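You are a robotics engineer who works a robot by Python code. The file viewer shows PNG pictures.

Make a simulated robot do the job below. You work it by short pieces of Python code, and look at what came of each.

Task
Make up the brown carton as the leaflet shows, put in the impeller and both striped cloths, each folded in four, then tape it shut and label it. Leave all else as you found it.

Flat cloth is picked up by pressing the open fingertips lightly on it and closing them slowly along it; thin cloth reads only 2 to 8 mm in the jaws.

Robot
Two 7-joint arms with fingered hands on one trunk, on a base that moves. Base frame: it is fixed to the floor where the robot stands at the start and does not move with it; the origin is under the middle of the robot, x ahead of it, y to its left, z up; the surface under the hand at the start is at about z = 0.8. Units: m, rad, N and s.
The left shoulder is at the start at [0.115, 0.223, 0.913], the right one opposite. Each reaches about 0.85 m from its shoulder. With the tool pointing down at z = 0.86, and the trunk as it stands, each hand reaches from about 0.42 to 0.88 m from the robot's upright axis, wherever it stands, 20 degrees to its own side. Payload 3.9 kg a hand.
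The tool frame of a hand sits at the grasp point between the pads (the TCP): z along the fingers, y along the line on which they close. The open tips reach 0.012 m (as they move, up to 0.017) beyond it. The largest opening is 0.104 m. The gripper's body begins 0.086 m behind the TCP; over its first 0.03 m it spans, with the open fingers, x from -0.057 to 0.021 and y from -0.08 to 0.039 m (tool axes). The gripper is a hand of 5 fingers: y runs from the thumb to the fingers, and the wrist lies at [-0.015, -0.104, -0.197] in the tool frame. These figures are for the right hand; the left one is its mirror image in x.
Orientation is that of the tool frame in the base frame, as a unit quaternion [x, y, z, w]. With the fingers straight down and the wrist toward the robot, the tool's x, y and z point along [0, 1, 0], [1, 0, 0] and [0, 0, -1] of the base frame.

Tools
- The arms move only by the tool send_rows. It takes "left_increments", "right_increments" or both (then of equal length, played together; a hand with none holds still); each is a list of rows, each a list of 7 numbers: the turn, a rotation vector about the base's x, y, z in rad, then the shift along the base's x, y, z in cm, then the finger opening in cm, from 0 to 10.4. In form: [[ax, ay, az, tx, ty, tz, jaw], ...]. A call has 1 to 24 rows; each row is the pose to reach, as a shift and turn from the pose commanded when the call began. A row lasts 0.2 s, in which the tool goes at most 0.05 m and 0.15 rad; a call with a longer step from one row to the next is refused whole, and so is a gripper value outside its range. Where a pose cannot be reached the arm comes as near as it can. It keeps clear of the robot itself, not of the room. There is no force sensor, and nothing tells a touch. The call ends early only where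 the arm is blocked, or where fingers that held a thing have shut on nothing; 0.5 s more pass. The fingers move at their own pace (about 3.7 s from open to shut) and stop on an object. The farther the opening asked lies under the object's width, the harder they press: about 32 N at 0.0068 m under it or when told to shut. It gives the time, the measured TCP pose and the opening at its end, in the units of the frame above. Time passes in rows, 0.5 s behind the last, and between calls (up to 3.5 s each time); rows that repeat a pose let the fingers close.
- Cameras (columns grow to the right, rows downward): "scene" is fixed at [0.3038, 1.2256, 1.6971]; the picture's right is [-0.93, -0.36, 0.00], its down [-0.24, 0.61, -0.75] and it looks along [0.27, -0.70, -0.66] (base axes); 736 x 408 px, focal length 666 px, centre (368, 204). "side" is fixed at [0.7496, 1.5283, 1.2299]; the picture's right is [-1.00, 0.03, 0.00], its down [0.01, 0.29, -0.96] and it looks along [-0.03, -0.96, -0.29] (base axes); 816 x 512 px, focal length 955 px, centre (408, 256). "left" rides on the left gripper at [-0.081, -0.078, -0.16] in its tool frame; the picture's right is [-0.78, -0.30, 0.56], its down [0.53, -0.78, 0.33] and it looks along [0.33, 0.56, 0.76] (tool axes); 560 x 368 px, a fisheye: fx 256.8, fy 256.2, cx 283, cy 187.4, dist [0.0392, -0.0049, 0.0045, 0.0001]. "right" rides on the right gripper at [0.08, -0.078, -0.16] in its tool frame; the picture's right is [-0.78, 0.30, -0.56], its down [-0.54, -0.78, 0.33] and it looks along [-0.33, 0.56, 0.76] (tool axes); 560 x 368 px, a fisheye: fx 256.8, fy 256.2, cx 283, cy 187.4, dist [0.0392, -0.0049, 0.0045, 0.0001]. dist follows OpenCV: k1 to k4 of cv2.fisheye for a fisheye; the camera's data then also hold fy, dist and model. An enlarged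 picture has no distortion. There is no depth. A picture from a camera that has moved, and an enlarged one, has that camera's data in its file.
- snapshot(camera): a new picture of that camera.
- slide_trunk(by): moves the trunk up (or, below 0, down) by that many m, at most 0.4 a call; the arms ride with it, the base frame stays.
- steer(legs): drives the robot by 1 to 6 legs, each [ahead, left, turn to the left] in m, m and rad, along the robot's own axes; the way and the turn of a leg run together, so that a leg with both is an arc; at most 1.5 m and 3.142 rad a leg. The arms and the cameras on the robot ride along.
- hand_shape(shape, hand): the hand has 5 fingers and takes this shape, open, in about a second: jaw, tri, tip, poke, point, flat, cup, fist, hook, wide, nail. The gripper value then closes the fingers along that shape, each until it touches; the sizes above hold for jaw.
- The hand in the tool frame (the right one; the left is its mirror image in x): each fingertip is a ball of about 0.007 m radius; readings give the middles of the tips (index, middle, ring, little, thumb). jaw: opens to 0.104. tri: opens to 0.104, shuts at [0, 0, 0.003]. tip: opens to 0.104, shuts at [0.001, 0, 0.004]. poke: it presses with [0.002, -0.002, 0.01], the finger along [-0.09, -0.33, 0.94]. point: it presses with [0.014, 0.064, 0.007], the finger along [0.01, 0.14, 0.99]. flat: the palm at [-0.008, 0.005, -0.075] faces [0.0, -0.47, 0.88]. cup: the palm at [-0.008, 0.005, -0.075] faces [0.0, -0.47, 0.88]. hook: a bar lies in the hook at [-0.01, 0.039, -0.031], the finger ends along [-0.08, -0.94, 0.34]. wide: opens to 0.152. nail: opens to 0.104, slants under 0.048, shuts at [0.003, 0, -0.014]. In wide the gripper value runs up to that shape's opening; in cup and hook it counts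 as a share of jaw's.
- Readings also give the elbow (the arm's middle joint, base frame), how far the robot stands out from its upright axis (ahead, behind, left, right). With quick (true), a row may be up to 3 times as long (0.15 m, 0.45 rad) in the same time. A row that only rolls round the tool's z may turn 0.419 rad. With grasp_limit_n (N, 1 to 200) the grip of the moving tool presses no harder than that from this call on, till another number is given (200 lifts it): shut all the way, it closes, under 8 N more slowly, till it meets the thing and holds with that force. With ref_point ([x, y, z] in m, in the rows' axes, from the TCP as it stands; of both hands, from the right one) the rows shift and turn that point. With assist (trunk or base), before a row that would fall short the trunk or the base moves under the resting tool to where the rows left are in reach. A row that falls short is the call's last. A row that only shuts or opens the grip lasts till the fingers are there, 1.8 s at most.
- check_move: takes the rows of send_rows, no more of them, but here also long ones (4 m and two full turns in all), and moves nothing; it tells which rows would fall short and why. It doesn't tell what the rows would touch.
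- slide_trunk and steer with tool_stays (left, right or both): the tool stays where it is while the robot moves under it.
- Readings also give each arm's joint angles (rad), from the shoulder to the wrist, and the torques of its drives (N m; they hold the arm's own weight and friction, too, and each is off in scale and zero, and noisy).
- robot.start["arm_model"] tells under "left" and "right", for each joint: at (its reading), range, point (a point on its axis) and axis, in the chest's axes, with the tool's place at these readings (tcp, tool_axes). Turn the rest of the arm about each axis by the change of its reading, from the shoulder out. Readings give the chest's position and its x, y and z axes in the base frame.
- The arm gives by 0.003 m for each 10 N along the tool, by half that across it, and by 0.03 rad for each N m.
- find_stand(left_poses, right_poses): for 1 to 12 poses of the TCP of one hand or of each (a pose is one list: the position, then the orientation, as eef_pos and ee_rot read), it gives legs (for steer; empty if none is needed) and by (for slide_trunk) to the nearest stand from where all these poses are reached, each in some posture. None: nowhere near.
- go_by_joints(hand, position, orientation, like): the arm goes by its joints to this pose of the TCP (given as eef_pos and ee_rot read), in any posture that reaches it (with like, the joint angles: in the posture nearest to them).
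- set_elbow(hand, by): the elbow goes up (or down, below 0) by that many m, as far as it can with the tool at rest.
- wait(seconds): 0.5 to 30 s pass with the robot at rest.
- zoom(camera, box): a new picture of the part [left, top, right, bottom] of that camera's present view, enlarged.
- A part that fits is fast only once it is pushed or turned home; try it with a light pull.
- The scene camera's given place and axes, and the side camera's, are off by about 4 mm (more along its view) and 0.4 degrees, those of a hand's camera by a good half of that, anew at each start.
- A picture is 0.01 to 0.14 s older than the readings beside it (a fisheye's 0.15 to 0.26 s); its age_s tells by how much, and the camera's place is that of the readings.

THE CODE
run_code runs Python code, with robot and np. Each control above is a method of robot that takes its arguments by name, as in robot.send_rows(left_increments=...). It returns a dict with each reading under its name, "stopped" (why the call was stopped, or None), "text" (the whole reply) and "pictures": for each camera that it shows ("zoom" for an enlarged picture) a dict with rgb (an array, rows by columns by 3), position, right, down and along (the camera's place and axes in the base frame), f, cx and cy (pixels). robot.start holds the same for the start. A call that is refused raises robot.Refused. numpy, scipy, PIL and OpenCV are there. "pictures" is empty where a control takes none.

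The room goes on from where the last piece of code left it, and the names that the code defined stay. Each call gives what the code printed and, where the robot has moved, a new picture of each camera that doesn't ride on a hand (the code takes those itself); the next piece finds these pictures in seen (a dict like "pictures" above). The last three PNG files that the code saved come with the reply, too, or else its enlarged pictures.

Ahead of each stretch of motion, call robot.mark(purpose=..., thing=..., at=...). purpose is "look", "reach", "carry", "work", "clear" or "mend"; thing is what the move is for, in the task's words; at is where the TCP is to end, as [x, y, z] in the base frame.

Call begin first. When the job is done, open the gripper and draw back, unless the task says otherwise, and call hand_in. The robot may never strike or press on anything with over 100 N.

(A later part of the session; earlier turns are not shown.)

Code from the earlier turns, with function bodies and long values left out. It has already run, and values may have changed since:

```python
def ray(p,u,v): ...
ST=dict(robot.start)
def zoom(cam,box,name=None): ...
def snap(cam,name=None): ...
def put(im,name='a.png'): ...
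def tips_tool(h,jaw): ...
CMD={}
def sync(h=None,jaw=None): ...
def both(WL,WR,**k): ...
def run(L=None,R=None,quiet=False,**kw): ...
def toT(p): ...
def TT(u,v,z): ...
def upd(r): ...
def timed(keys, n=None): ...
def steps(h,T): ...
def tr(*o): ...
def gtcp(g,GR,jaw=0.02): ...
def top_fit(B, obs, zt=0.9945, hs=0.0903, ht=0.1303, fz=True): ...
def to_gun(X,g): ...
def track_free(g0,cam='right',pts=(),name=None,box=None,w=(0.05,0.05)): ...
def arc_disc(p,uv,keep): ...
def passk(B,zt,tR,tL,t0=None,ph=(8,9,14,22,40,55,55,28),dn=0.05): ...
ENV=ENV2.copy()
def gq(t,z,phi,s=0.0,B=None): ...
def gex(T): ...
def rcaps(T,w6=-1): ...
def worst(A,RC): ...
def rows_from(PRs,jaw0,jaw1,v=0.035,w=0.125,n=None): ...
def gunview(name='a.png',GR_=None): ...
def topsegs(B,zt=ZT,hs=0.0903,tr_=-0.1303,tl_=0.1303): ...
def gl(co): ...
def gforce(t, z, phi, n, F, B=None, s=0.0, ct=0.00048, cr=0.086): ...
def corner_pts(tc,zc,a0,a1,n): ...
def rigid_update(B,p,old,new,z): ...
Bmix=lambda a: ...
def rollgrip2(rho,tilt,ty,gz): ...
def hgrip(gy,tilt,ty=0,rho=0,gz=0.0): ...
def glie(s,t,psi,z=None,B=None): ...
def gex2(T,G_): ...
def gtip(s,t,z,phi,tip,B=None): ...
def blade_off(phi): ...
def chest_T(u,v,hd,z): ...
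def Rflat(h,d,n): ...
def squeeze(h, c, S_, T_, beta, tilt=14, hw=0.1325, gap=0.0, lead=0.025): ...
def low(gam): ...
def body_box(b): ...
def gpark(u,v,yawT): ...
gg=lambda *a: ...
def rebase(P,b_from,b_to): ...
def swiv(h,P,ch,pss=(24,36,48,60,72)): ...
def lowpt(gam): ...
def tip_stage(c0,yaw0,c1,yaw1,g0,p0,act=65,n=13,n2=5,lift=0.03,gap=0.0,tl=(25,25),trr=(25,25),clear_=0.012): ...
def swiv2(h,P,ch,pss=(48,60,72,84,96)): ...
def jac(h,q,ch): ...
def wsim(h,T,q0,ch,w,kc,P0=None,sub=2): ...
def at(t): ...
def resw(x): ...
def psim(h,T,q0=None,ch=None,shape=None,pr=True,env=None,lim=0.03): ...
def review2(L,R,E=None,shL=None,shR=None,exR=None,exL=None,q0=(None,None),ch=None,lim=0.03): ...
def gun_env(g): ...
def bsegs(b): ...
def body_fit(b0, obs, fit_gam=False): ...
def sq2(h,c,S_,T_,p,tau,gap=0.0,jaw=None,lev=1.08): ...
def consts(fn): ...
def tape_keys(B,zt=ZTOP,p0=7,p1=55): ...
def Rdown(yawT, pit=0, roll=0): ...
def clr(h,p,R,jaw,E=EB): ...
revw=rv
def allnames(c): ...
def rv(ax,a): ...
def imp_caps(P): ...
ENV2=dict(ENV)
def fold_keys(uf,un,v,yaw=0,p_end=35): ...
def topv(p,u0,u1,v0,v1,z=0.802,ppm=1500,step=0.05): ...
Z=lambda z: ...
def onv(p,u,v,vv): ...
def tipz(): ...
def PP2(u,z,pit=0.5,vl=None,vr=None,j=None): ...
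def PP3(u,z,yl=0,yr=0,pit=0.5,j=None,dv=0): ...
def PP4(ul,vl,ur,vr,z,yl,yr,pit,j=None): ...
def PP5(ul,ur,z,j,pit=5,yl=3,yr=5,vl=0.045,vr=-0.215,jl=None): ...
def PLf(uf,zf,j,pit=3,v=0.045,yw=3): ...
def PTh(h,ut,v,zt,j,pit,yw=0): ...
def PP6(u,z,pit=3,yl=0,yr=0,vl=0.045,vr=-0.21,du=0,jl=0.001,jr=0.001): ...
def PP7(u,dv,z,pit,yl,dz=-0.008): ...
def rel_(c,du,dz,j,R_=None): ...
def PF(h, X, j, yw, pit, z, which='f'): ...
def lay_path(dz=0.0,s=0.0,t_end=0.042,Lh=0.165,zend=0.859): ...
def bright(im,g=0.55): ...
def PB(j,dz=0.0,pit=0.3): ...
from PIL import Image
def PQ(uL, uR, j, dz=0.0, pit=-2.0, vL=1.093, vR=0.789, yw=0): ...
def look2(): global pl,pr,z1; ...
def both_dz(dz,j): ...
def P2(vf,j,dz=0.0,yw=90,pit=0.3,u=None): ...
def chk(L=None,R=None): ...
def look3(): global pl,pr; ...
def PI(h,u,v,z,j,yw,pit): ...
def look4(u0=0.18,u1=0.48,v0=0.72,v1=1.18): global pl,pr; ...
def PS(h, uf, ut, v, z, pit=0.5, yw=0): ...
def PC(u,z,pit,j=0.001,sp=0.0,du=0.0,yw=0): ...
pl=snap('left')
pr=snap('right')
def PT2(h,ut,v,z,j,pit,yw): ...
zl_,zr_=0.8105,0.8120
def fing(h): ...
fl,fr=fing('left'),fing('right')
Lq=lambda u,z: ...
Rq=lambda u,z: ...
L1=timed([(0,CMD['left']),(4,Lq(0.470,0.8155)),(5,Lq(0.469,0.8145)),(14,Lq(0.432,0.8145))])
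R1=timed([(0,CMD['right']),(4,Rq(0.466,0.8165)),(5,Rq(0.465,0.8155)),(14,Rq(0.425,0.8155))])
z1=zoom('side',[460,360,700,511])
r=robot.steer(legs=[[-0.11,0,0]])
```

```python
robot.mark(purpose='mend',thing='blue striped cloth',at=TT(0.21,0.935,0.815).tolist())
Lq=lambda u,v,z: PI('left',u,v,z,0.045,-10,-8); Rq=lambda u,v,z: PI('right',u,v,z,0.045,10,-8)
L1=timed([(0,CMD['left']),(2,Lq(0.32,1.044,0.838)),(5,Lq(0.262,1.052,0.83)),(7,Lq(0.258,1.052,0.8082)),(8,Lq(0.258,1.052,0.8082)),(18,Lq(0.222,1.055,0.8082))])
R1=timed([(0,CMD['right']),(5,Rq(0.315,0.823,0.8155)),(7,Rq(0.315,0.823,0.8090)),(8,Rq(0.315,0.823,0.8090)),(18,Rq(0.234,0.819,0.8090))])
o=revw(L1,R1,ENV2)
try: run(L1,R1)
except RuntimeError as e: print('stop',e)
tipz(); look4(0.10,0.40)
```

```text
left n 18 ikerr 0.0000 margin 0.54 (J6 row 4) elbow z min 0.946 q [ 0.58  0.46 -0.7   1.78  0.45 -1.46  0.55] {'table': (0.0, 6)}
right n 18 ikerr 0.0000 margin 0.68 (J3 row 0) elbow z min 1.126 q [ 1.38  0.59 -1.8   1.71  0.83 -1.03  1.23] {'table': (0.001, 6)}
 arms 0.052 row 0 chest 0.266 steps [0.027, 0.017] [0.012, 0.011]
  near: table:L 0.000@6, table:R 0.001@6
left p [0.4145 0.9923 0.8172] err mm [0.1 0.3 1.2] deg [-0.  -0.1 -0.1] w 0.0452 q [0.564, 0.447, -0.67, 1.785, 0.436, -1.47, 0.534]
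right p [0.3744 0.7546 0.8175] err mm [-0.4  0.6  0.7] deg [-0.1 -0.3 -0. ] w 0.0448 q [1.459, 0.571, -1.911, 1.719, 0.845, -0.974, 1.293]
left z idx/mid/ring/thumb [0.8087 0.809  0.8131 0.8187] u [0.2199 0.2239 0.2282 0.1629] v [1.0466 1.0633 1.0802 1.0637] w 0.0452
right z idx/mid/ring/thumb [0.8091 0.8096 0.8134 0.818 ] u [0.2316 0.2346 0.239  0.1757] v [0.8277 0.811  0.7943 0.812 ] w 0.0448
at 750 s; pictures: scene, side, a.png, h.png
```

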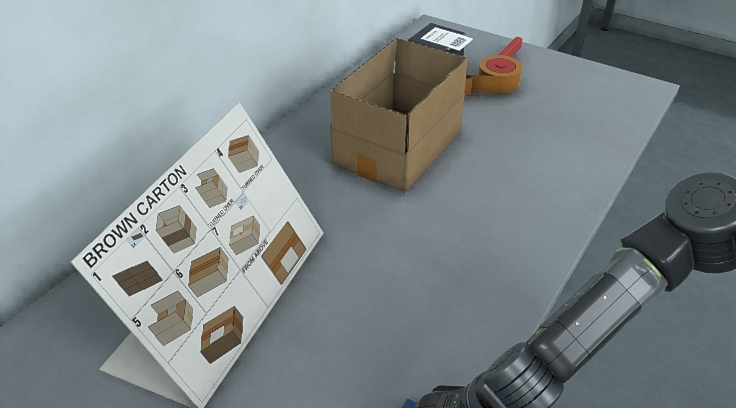

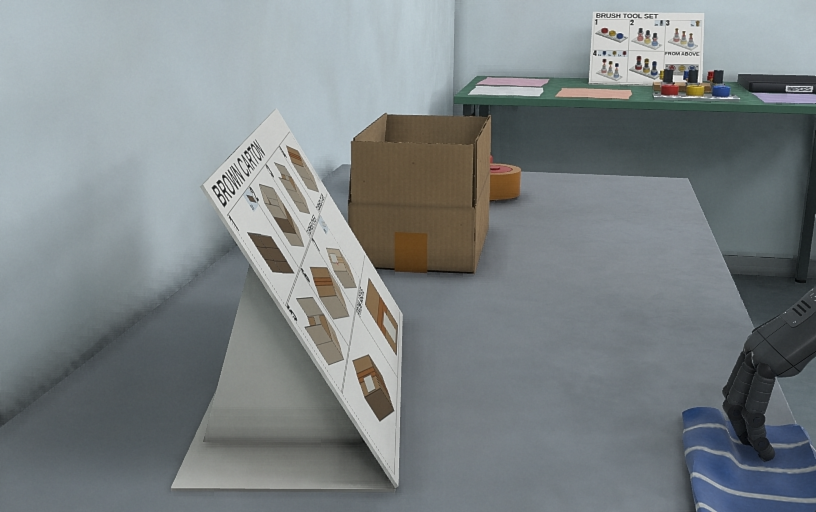

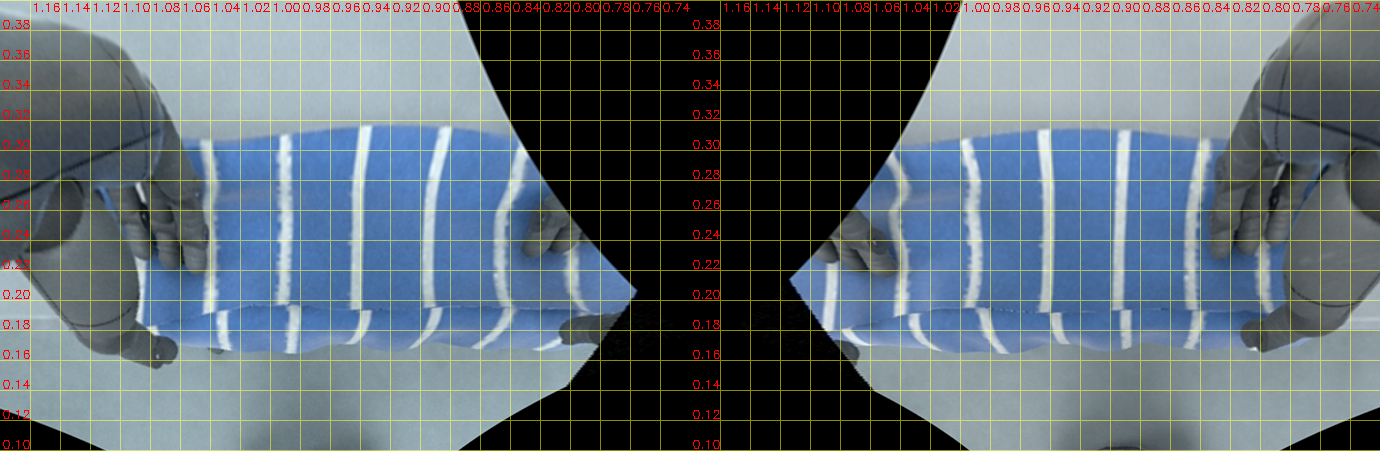

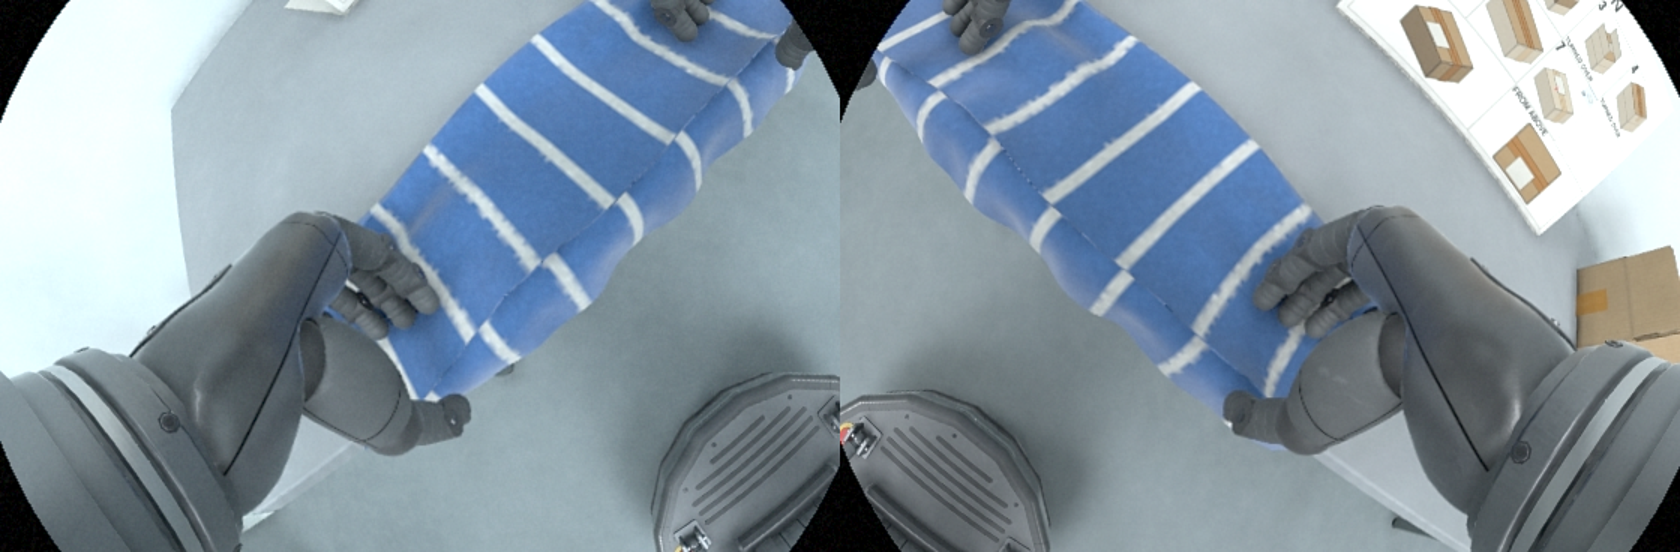

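```python
def hp(x,y): return ((pl,x/1.5,y/1.5) if x<840 else (pr,(x-840)/1.5,y/1.5))
for nm,a,b in [('s3 end',(584,309),(972,197)),('s4 end',(638,243),(1036,251)),('s5 end',(698,188),(1098,313)),('s2 end',(513,360),(924,141)),('s6 end',(748,134),(1165,372)),('s4 top',(620,196),(1053,210))]:
    print(nm,np.round(toT(tr(hp(*a),hp(*b))),4))
zl=zoom('left',[250,130,450,330]); zr=zoom('right',[110,130,310,330]); put(np.hstack([bright(zl['rgb'],0.6),bright(zr['rgb'],0.6)]),'z3.png')
print(ENV['table'])
```

```text
s3 end [0.1732 0.9878 0.7647]
s4 end [0.1795 0.9383 0.762 ]
s5 end [0.1771 0.8882 0.764 ]
s2 end [0.1755 1.0382 0.7666]
s6 end [0.1759 0.838  0.767 ]
s4 top [0.1912 0.9369 0.8054]
(array([0.6609, 0.3625, 0.78  ]), array([[ 0.977,  0.213,  0.   ],
       [-0.213,  0.977, -0.   ],
       [-0.   ,  0.   ,  1.   ]]), array([0.3785, 0.905 , 0.02  ]))
at 750 s; pictures: z3.png
```

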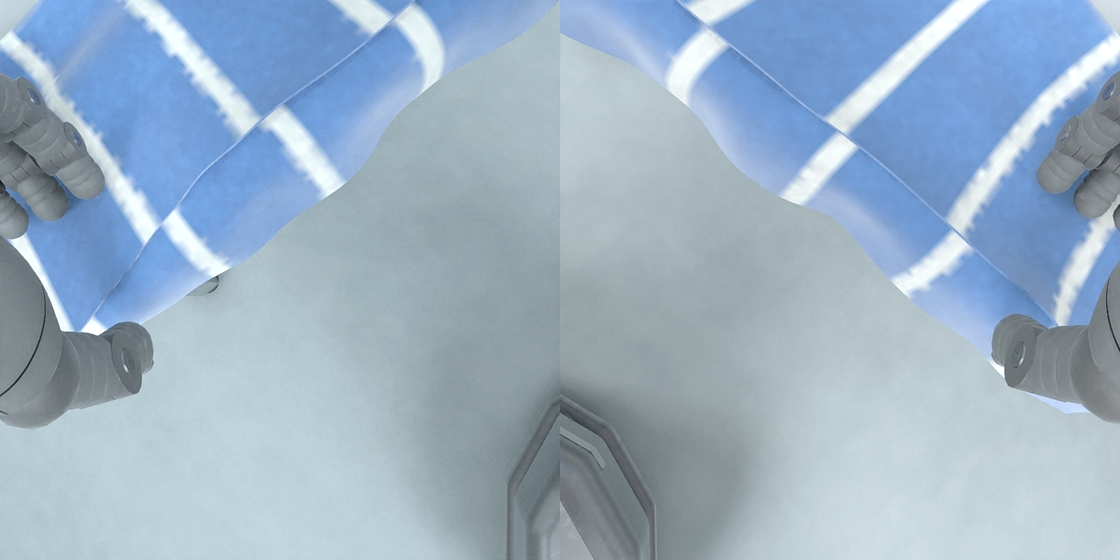

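```python
robot.mark(purpose='mend',thing='blue striped cloth',at=TT(0.22,0.935,0.815).tolist())
L1=timed([(0,CMD['left']),(5,Lq(0.243,1.055,0.8082))]); R1=timed([(0,CMD['right']),(5,Rq(0.254,0.819,0.8090))])
try: run(L1,R1)
except RuntimeError as e: print('stop',e)
look4(0.10,0.40)
```

```text
left p [0.4345 0.9876 0.8174] err mm [-0.4  0.1  1.4] deg [-0.   0.  -0.1] w 0.0448 q [0.609, 0.419, -0.67, 1.7, 0.447, -1.449, 0.501]
right p [0.3942 0.7502 0.8176] err mm [-0.1  0.5  0.8] deg [-0.  -0.2  0. ] w 0.0448 q [1.457, 0.543, -1.899, 1.634, 0.895, -0.946, 1.227]
at 752 s; pictures: scene, side, a.png, h.png
```

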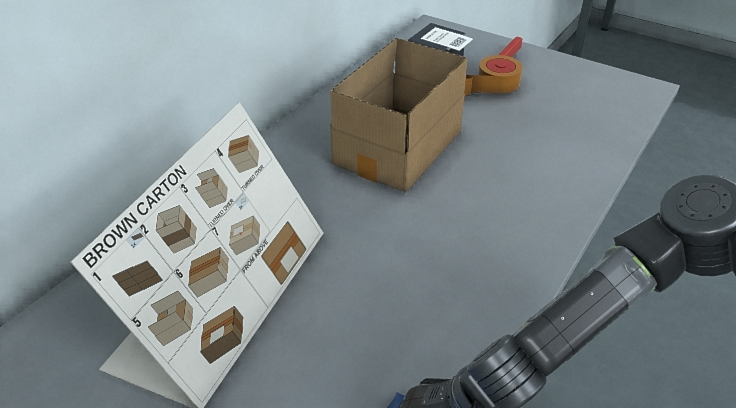

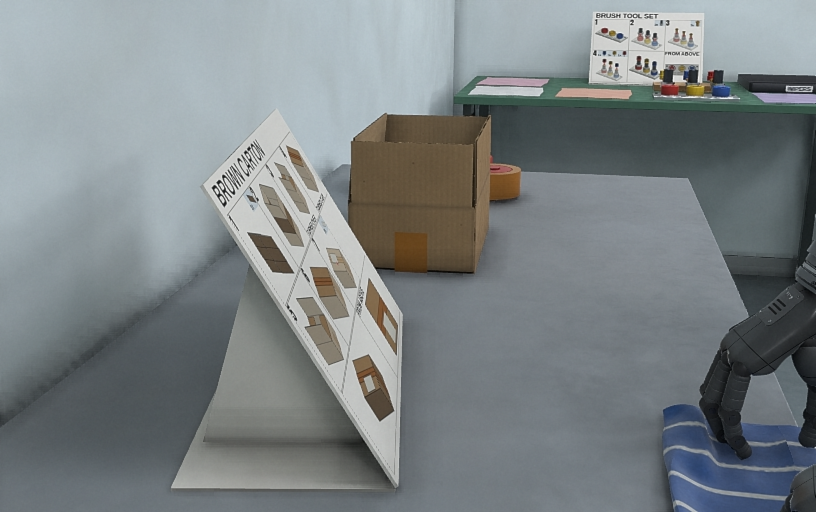

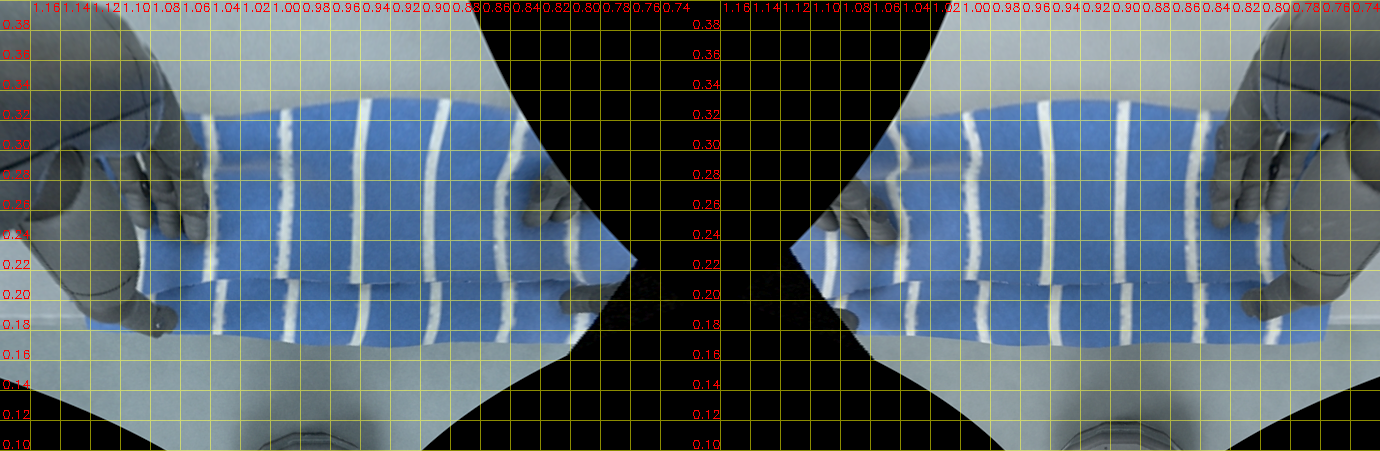

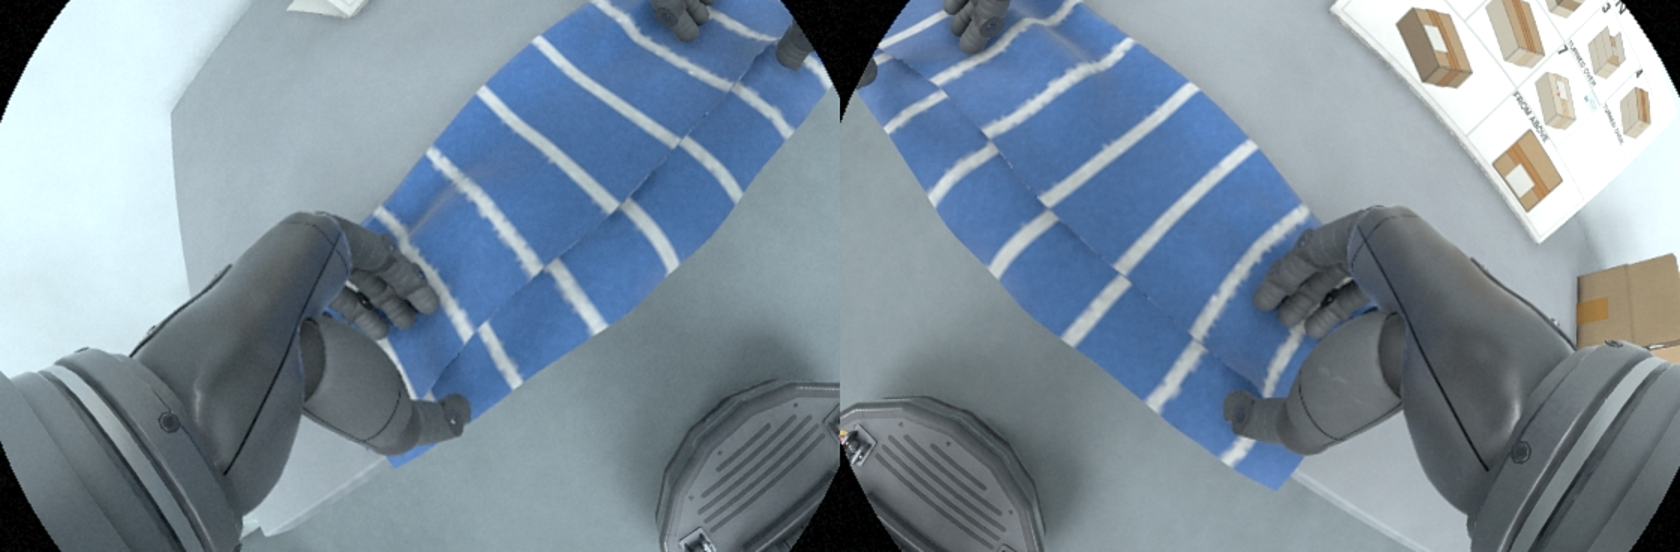

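```python
def PE(h,ut,v,zt,j,pit=55,yw=0): return PTh(h,ut,v,zt,j,pit,yw)
vLp,vRp=1.072,0.795
def seqE(h,v,Lq,u1,v1,z1):
    return timed([(0,CMD[h]),(3,Lq(u1,v1,z1)),(5,Lq(u1,v1,z1+0.02)),(10,PE(h,0.135,v,0.815,0.042,25)),(16,PE(h,0.138,v,0.776,0.04,55)),(19,PE(h,0.1755,v,0.777,0.036,55))])
L1=seqE('left',vLp,Lq,0.233,1.055,0.8082); R1=seqE('right',vRp,Rq,0.251,0.819,0.8090)
o=revw(L1,R1,ENV2); chk(L1,R1)
```

```text
left n 19 ikerr 0.0000 margin 0.40 (J4 row 9) elbow z min 0.884 q [-0.06  0.38 -0.59  1.73 -1.54 -0.62  1.83] {'table': (0.0, 0)}
right n 19 ikerr 0.0000 margin 0.37 (J6 row 15) elbow z min 0.995 q [ 0.86  0.59 -1.92  1.71 -0.91 -1.53  2.12] {'table': (0.001, 0)}
 arms 0.065 row 0 chest 0.125 steps [0.017, 0.157] [0.019, 0.157]
  near: table:L 0.000@0, table:R 0.001@0
every row is in reach
left fingertips at the last pose, as now bent (base frame): [[0.43, 0.997, 0.822], [0.434, 1.014, 0.822], [0.434, 1.031, 0.824], [0.429, 1.048, 0.833], [0.397, 1.011, 0.773]]
right fingertips at the last pose, as now bent (base frame): [[0.374, 0.74, 0.822], [0.37, 0.722, 0.822], [0.364, 0.706, 0.825], [0.351, 0.693, 0.832], [0.338, 0.74, 0.774]]
at 752 s; pictures: scene, side
```

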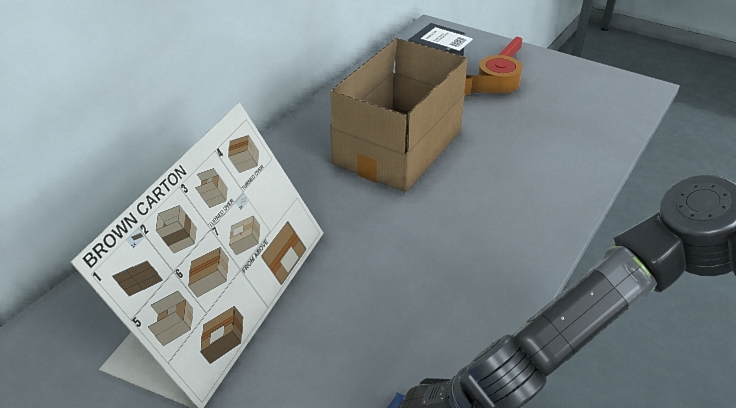

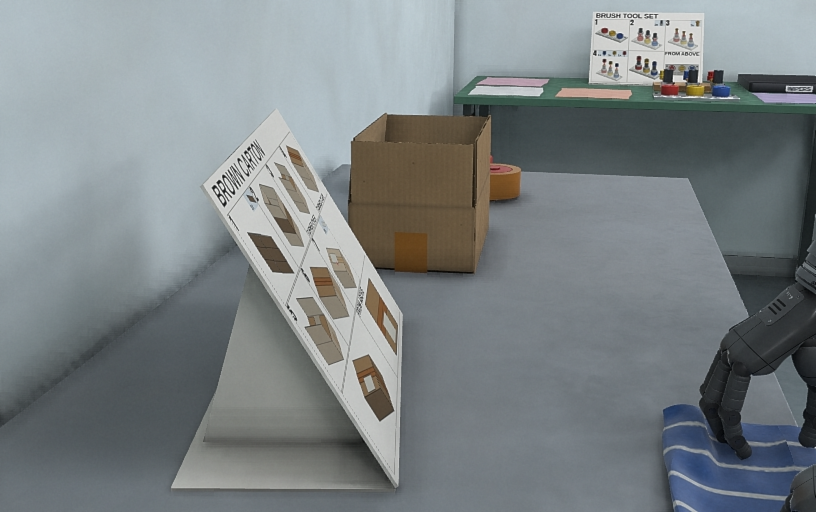

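```python
robot.mark(purpose='reach',thing='blue striped cloth',at=TT(0.18,0.935,0.80).tolist())
def seqE(h,v,Lq,u1,v1,z1):
    return timed([(0,CMD[h]),(3,Lq(u1,v1,z1)),(5,Lq(u1,v1,z1+0.02)),(11,PE(h,0.135,v,0.815,0.042,24)),(18,PE(h,0.140,v,0.776,0.04,55)),(20,PE(h,0.155,v,0.775,0.04,55))])
L1=seqE('left',vLp,Lq,0.233,1.055,0.8082); R1=seqE('right',vRp,Rq,0.251,0.819,0.8090)
print(steps('left',L1),steps('right',R1))
try: run(L1,R1)
except RuntimeError as e: print('stop',e)
tipz(); look4(0.10,0.40)
```

```text
(np.float64(0.011), np.float64(0.129)) (np.float64(0.016), np.float64(0.129))
left p [0.3929 1.0112 0.7992] err mm [-0.3 -0.3  0.1] deg [0.1 0.1 0.2] w 0.04 q [-0.101, 0.405, -0.613, 1.777, -1.548, -0.668, 1.833]
right p [0.3338 0.7409 0.7997] err mm [-0.4  0.1  0.6] deg [ 0.  -0.2  0.1] w 0.0412 q [0.908, 0.572, -2.039, 1.759, -0.887, -1.632, 2.145]
left z idx/mid/ring/thumb [0.8194 0.819  0.8224 0.773 ] u [0.1875 0.1879 0.1854 0.1548] v [1.0664 1.0828 1.0999 1.0716] w 0.04
right z idx/mid/ring/thumb [0.8193 0.8205 0.8228 0.7747] u [0.1874 0.1876 0.1848 0.1553] v [0.8014 0.7843 0.7672 0.7948] w 0.0412
at 757 s; pictures: scene, side, a.png, h.png
```

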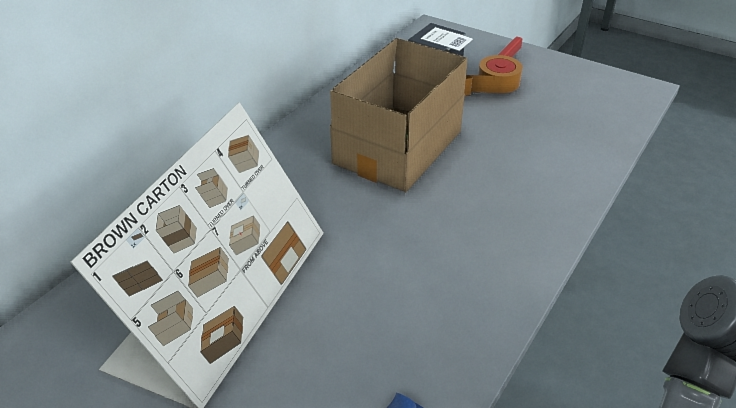

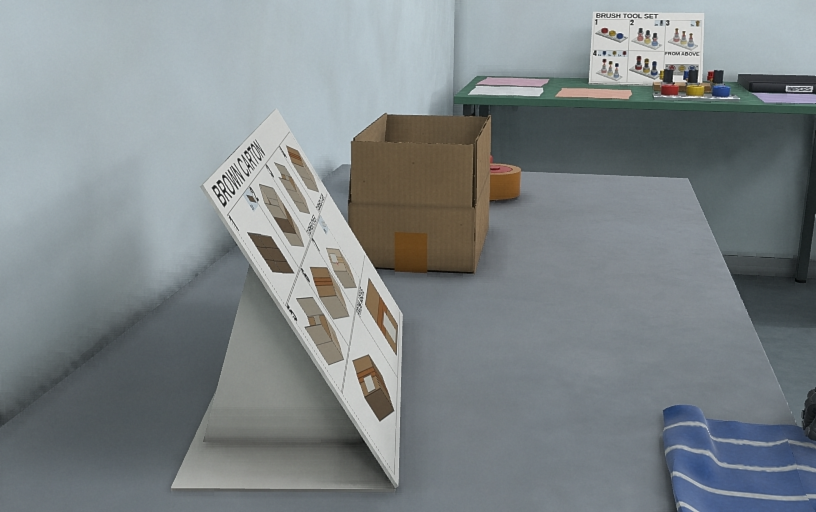

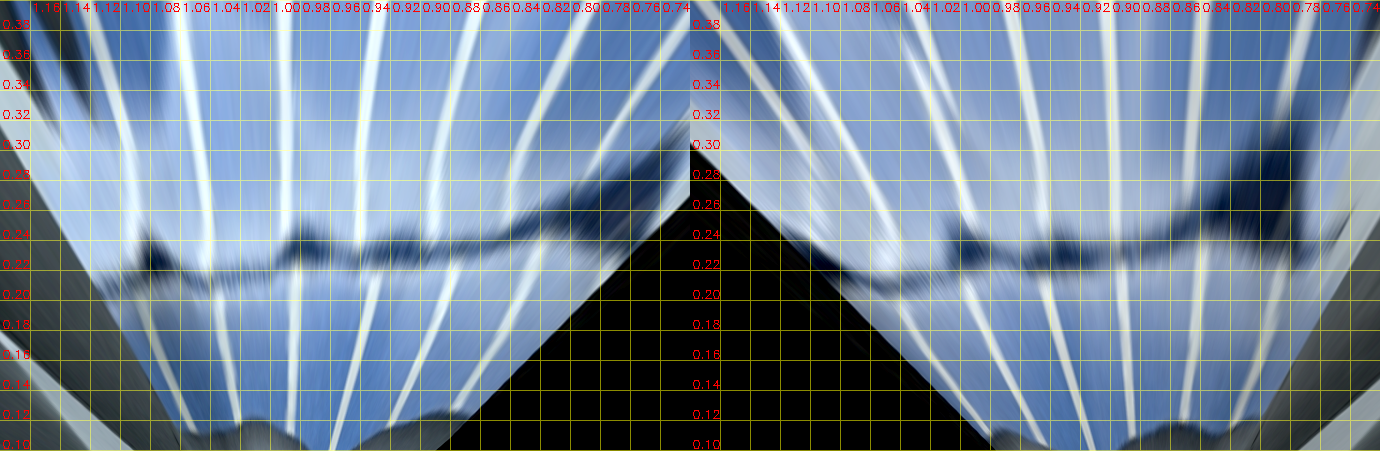

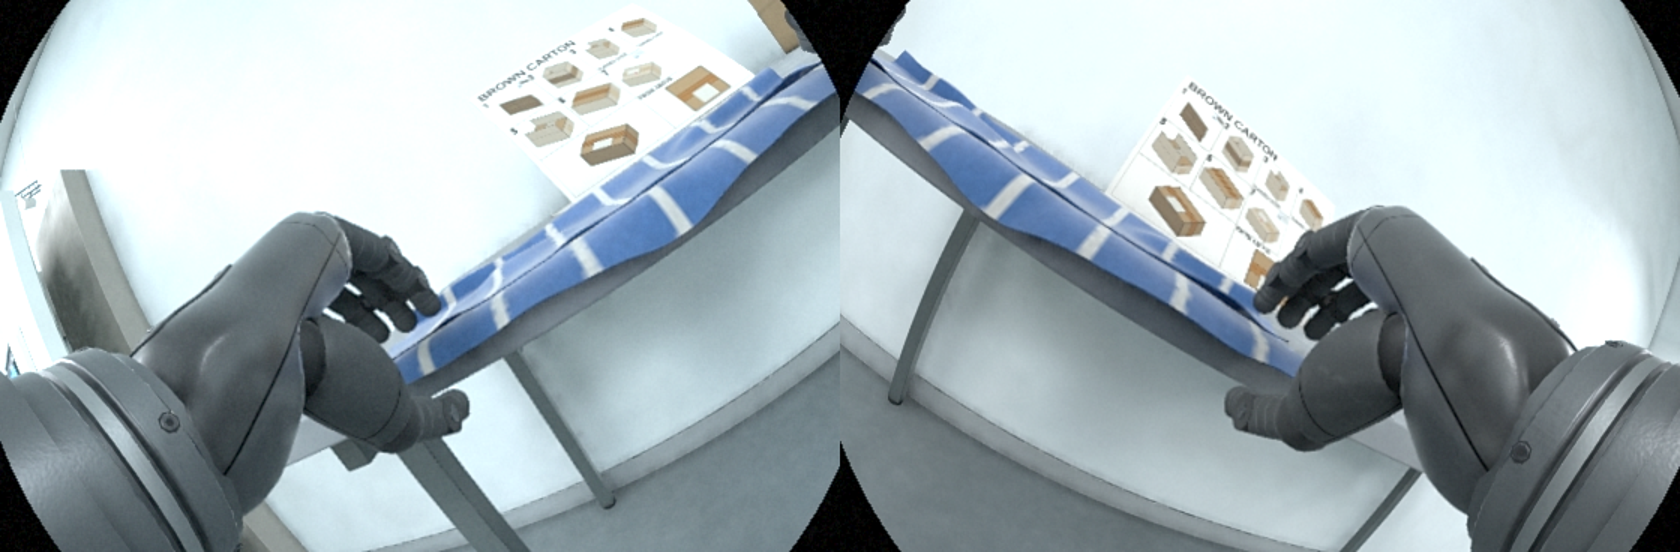

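```python
def onu(p,x,y,uu):
    o,d=ray(p,x,y); n=TT(1,0,0); t=(uu-o@n)/(d@n); return toT(o+t*d)
for nm,a in [('s1 end',(428,372)),('s2 end',(503,326)),('s7 end',(1262,362)),('s6 end',(1180,313))]:
    print(nm,[np.round(onu(*hp(*a),uu),4) for uu in (0.170,0.176)])
for nm,a in [('rim low L',(450,385)),('rim low R',(1230,378))]: print(nm,np.round(onu(*hp(*a),0.19),4))
for nm,a,b in [('s2',(503,326),(862,98)),('s3',(596,274),(924,146)),('s4',(684,231),(992,215)),('s5',(752,160),(1085,255)),('s6',(806,107),(1180,313))]: print(nm,np.round(toT(tr(hp(*a),hp(*b))),4))
```

```text
s1 end [array([0.17  , 1.0807, 0.7914]), array([0.176 , 1.0838, 0.7902])]
s2 end [array([0.17  , 1.0342, 0.7924]), array([0.176 , 1.0357, 0.7912])]
s7 end [array([0.17  , 0.7903, 0.7936]), array([0.176 , 0.7874, 0.7925])]
s6 end [array([0.17  , 0.8391, 0.7935]), array([0.176 , 0.8379, 0.7925])]
rim low L [0.19   1.0841 0.7742]
rim low R [0.19   0.7911 0.773 ]
s2 [0.1675 1.0337 0.792 ]
s3 [0.1679 0.9845 0.7908]
s4 [0.1739 0.9378 0.7828]
s5 [0.1705 0.8899 0.7921]
s6 [0.179  0.8373 0.7934]
at 757 s; pictures: none, as the robot has not moved
```

```python
robot.mark(purpose='reach',thing='blue striped cloth',at=TT(0.183,0.935,0.803).tolist())
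S=[(0.166,0.775,0.038),(0.1755,0.7765,0.034),(0.176,0.780,0.029),(0.176,0.7835,0.024),(0.176,0.787,0.019),(0.176,0.7905,0.014),(0.176,0.7965,0.001),(0.176,0.797,0.001),(0.176,0.797,0.001),(0.176,0.797,0.001)]
L1=[PE('left',u,vLp,z,j) for u,z,j in S]; R1=[PE('right',u,vRp,z+0.0005,j) for u,z,j in S]
try:
    run(L1,R1); tipz()
    pL,RL,_=CMD['left']; pR,RRt,_=CMD['right']
    robot.mark(purpose='work',thing='blue striped cloth',at=TT(0.20,0.935,0.855).tolist())
    D=[(0,0.004),(0.001,0.011),(0.004,0.021),(0.009,0.035),(0.015,0.05)]
    run([(pL+TT(a,0,b),RL,0.001) for a,b in D],[(pR+TT(a,0,b),RRt,0.001) for a,b in D])
except RuntimeError as e: print('stop',e)
tipz()
pl=snap('left'); pr=snap('right')
im=np.hstack([bright(pl['rgb'],0.7),bright(pr['rgb'],0.7)])
Image.fromarray(im.astype(np.uint8)).resize((im.shape[1]*3//2,im.shape[0]*3//2)).save('h.png')
```

```text
left p [0.4023 1.0099 0.8074] err mm [-0.4  0.5  1.7] deg [ 0.1 -0.1  0.2] w 0.0 q [-0.082, 0.398, -0.599, 1.782, -1.511, -0.649, 1.796]
right p [0.343  0.7392 0.8075] err mm [-0.7  0.5  1.3] deg [-0.  -0.2  0. ] w 0.0 q [0.92, 0.579, -2.014, 1.763, -0.878, -1.604, 2.133]
left z idx/mid/ring/thumb [0.8073 0.8063 0.8077 0.7962] u [0.1839 0.1851 0.1782 0.1762] v [1.0649 1.0841 1.1006 1.0734] w 0.0
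right z idx/mid/ring/thumb [0.8091 0.8085 0.8067 0.7981] u [0.1846 0.1837 0.1786 0.1773] v [0.8018 0.7845 0.767  0.7957] w 0.0
left p [0.4174 1.006  0.8558] err mm [ 0.1 -0.2  0.1] deg [0.1 0.1 0.2] w 0.0 q [-0.051, 0.396, -0.553, 1.915, -1.255, -0.628, 1.517]
right p [0.3583 0.7358 0.8559] err mm [-0.   0.3 -0.3] deg [ 0.  -0.1 -0. ] w 0.0 q [1.025, 0.628, -1.995, 1.895, -0.801, -1.593, 2.051]
left z idx/mid/ring/thumb [0.8556 0.8548 0.8561 0.8478] u [0.1987 0.1997 0.1937 0.1932] v [1.0657 1.0827 1.1    1.0735] w 0.0
right z idx/mid/ring/thumb [0.8564 0.8557 0.8551 0.8491] u [0.1998 0.1997 0.193  0.1936] v [0.7999 0.7835 0.7679 0.7945] w 0.0
at 762 s; pictures: scene, side, h.png
```

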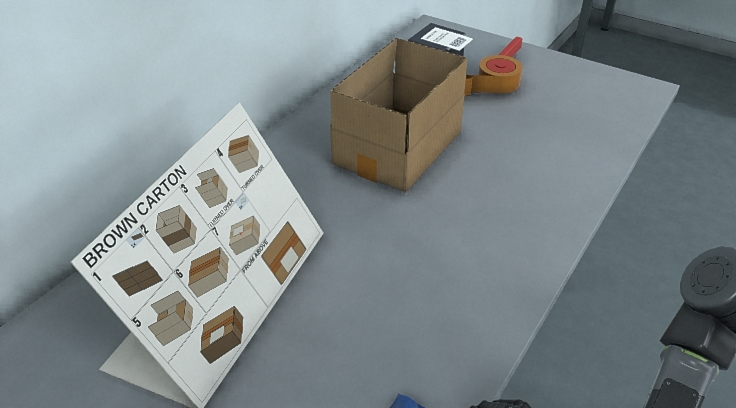

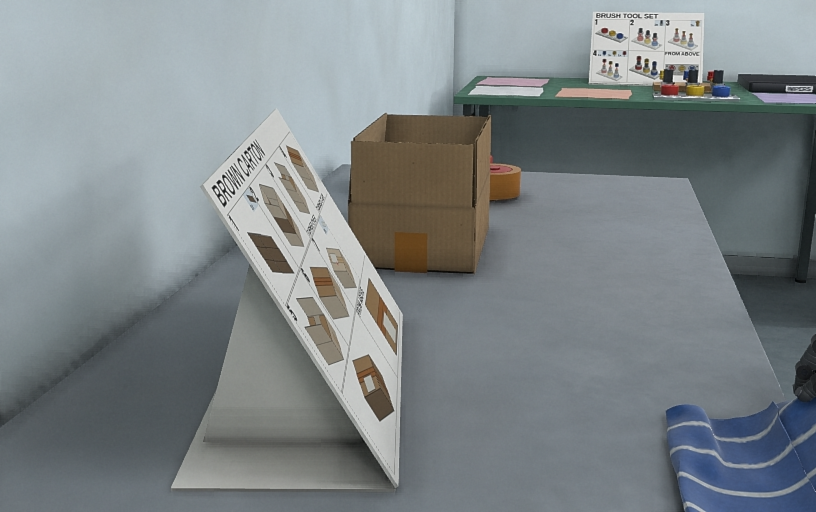

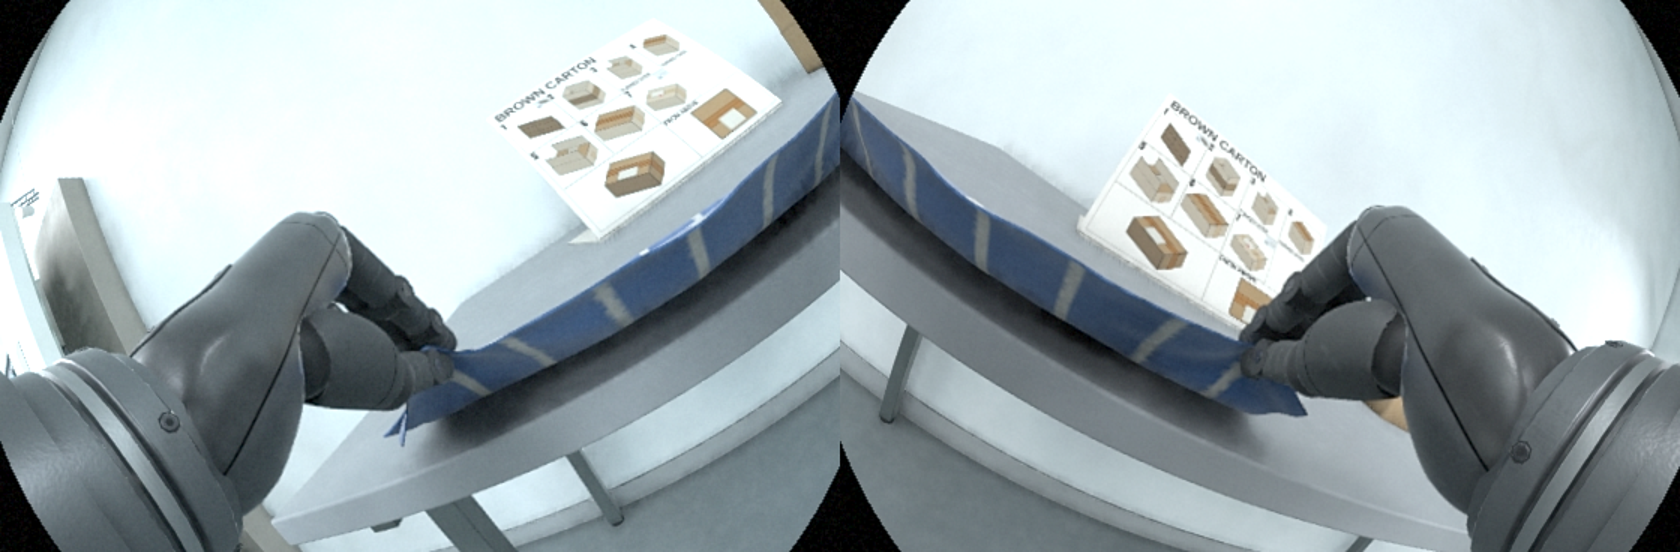

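```python
vL_=toT(pL)[1]; vR_=toT(pR)[1]; print(toT(pL),toT(pR))
K1=[PC(0.235,0.92,45),PC(0.27,1.01,32),PC(0.28,1.08,22),PC(0.28,1.11,18,sp=0.0005)]
K2=[PC(0.30,1.075,15),PC(0.37,1.02,10),PC(0.46,0.95,6),PC(0.42,0.92,14),PC(0.36,0.865,28),PC(0.31,0.82,40)]
L1,R1=both([k[0] for k in K1+K2],[k[1] for k in K1+K2],n=30)
o=revw(L1,R1,ENV2)
L1,R1=both([k[0] for k in K1],[k[1] for k in K1],n=15)
robot.mark(purpose='work',thing='blue striped cloth',at=TT(0.28,0.935,1.11).tolist())
try: run(L1,R1)
except RuntimeError as e: print('stop',e)
def hands():
    global pl,pr
    pl=snap('left'); pr=snap('right')
    im=np.hstack([bright(pl['rgb'],0.7),bright(pr['rgb'],0.7)])
    Image.fromarray(im.astype(np.uint8)).resize((im.shape[1]*3//2,im.shape[0]*3//2)).save('h.png')
hands()
```

```text
[0.1784 1.072  0.8057] [0.1784 0.795  0.8062]
left n 30 ikerr 0.0000 margin 0.29 (J6 row 11) elbow z min 0.887 q [ 0.3   0.27 -0.51  1.56 -0.6  -0.58  1.  ] {'table': (0.004, 29)}
right n 30 ikerr 0.0000 margin 0.45 (J6 row 0) elbow z min 1.018 q [ 0.94  0.56 -1.58  1.54 -0.5  -1.05  1.84] {'table': (0.005, 29)}
 arms 0.077 row 13 chest 0.152 steps [0.027, 0.082] [0.027, 0.082]
  near: table:L 0.004@29, table:R 0.005@29
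left p [0.5018 0.9887 1.1104] err mm [-0.2  0.5  0.4] deg [ 0.2 -0.  -0.1] w 0.0 q [1.021, 0.353, -0.501, 1.906, 0.332, -1.749, 0.576]
right p [0.4432 0.7168 1.1109] err mm [ 0.4  0.2 -0.1] deg [-0.  0.  0.] w 0.0 q [1.773, 0.686, -1.548, 1.887, 0.829, -1.33, 1.292]
at 767 s; pictures: scene, side, h.png
```

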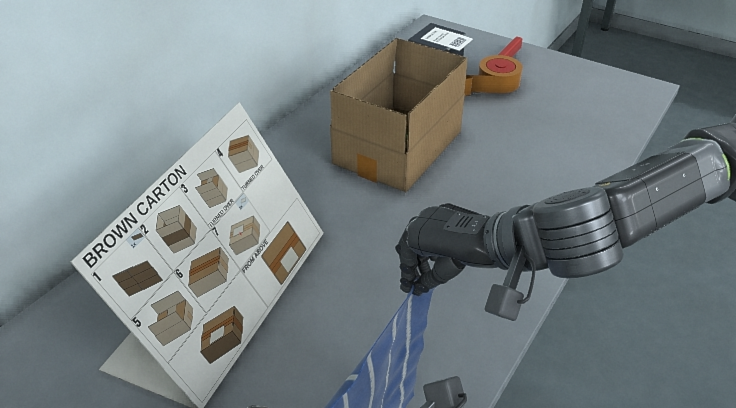

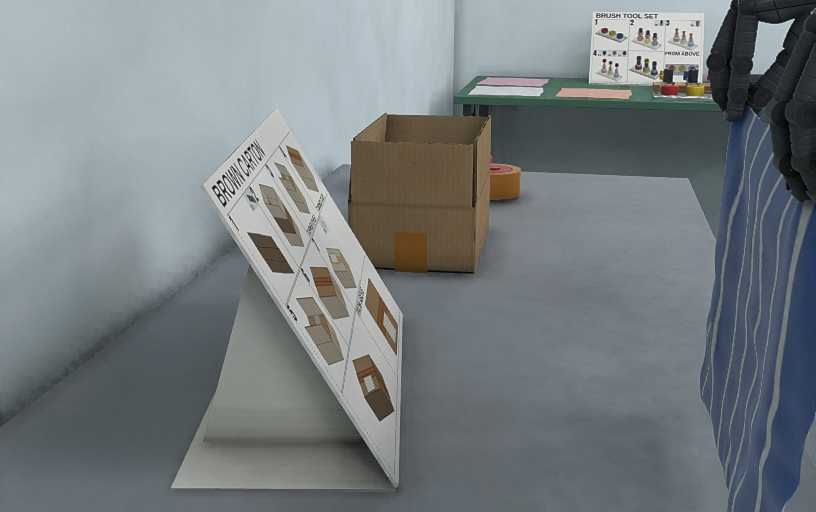

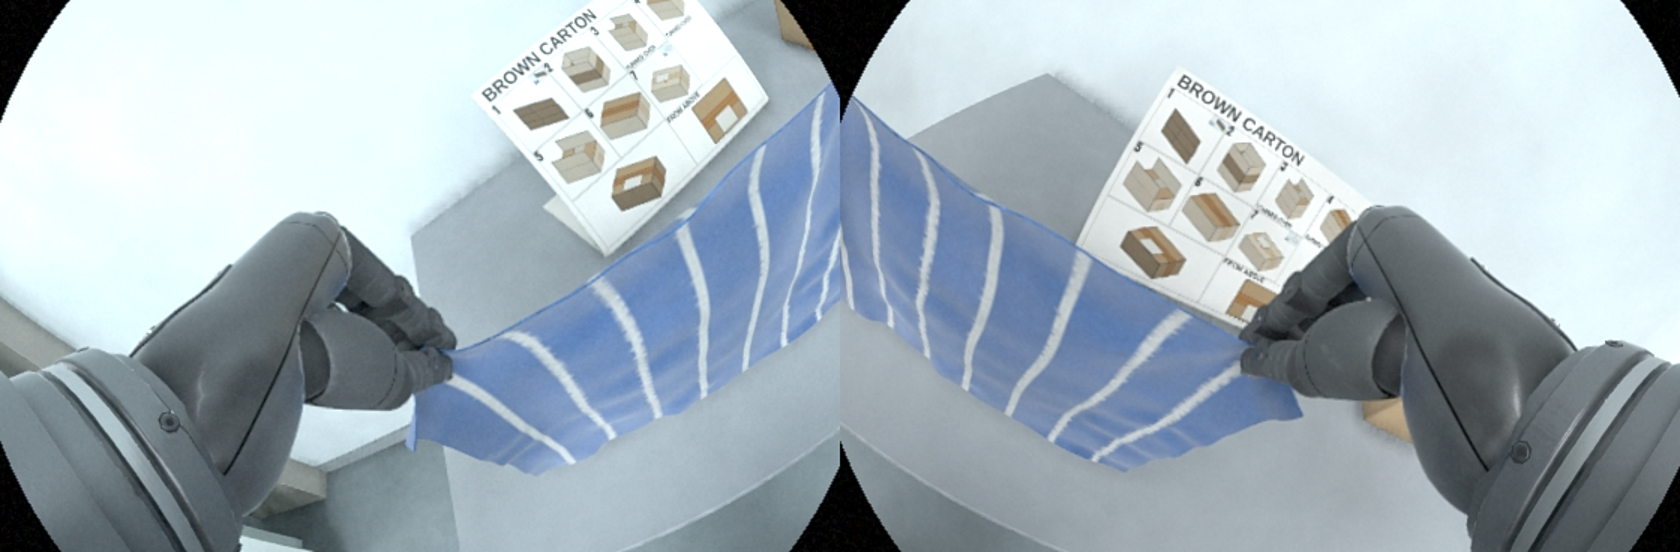

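```python
for nm,a,b in [('s3',(659,415),(927,358)),('s4',(704,398),(966,389)),('s5',(745,370),(1008,415)),('s6',(784,346),(1050,441)),('s2',(611,438),(891,326))]: print(nm,np.round(toT(tr(hp(*a),hp(*b))),4))
```

```text
s3 [0.29   0.9924 0.8443]
s4 [0.2873 0.9444 0.833 ]
s5 [0.2863 0.8948 0.8375]
s6 [0.2847 0.8458 0.8335]
s2 [0.2974 1.0475 0.8332]
at 767 s; pictures: none, as the robot has not moved
```

```python
K2=[PC(0.283,1.088,17),PC(0.305,1.068,15),PC(0.345,1.04,13),PC(0.40,0.995,10),PC(0.462,0.945,8)]
L1,R1=both([k[0] for k in K2],[k[1] for k in K2],n=20)
robot.mark(purpose='work',thing='blue striped cloth',at=TT(0.462,0.935,0.945).tolist())
try: run(L1,R1)
except RuntimeError as e: print('stop',e)
look4(0.24,0.54)
z1=zoom('side',[440,330,720,506]); put(bright(z1['rgb'],0.7),'z1.png')
```

```text
left p [0.6803 0.9493 0.9452] err mm [0.5 0.3 0.2] deg [-0.  -0.2 -0.2] w 0.0 q [1.197, 0.094, -0.565, 0.724, 0.328, -1.025, 0.328]
right p [0.6206 0.6785 0.9461] err mm [-0.2  0.2  0.1] deg [-0.2 -0.4  0.2] w 0.0 q [1.496, 0.206, -1.585, 0.716, 1.026, -0.813, 0.737]
at 773 s; pictures: scene, side, a.png, h.png, z1.png
```

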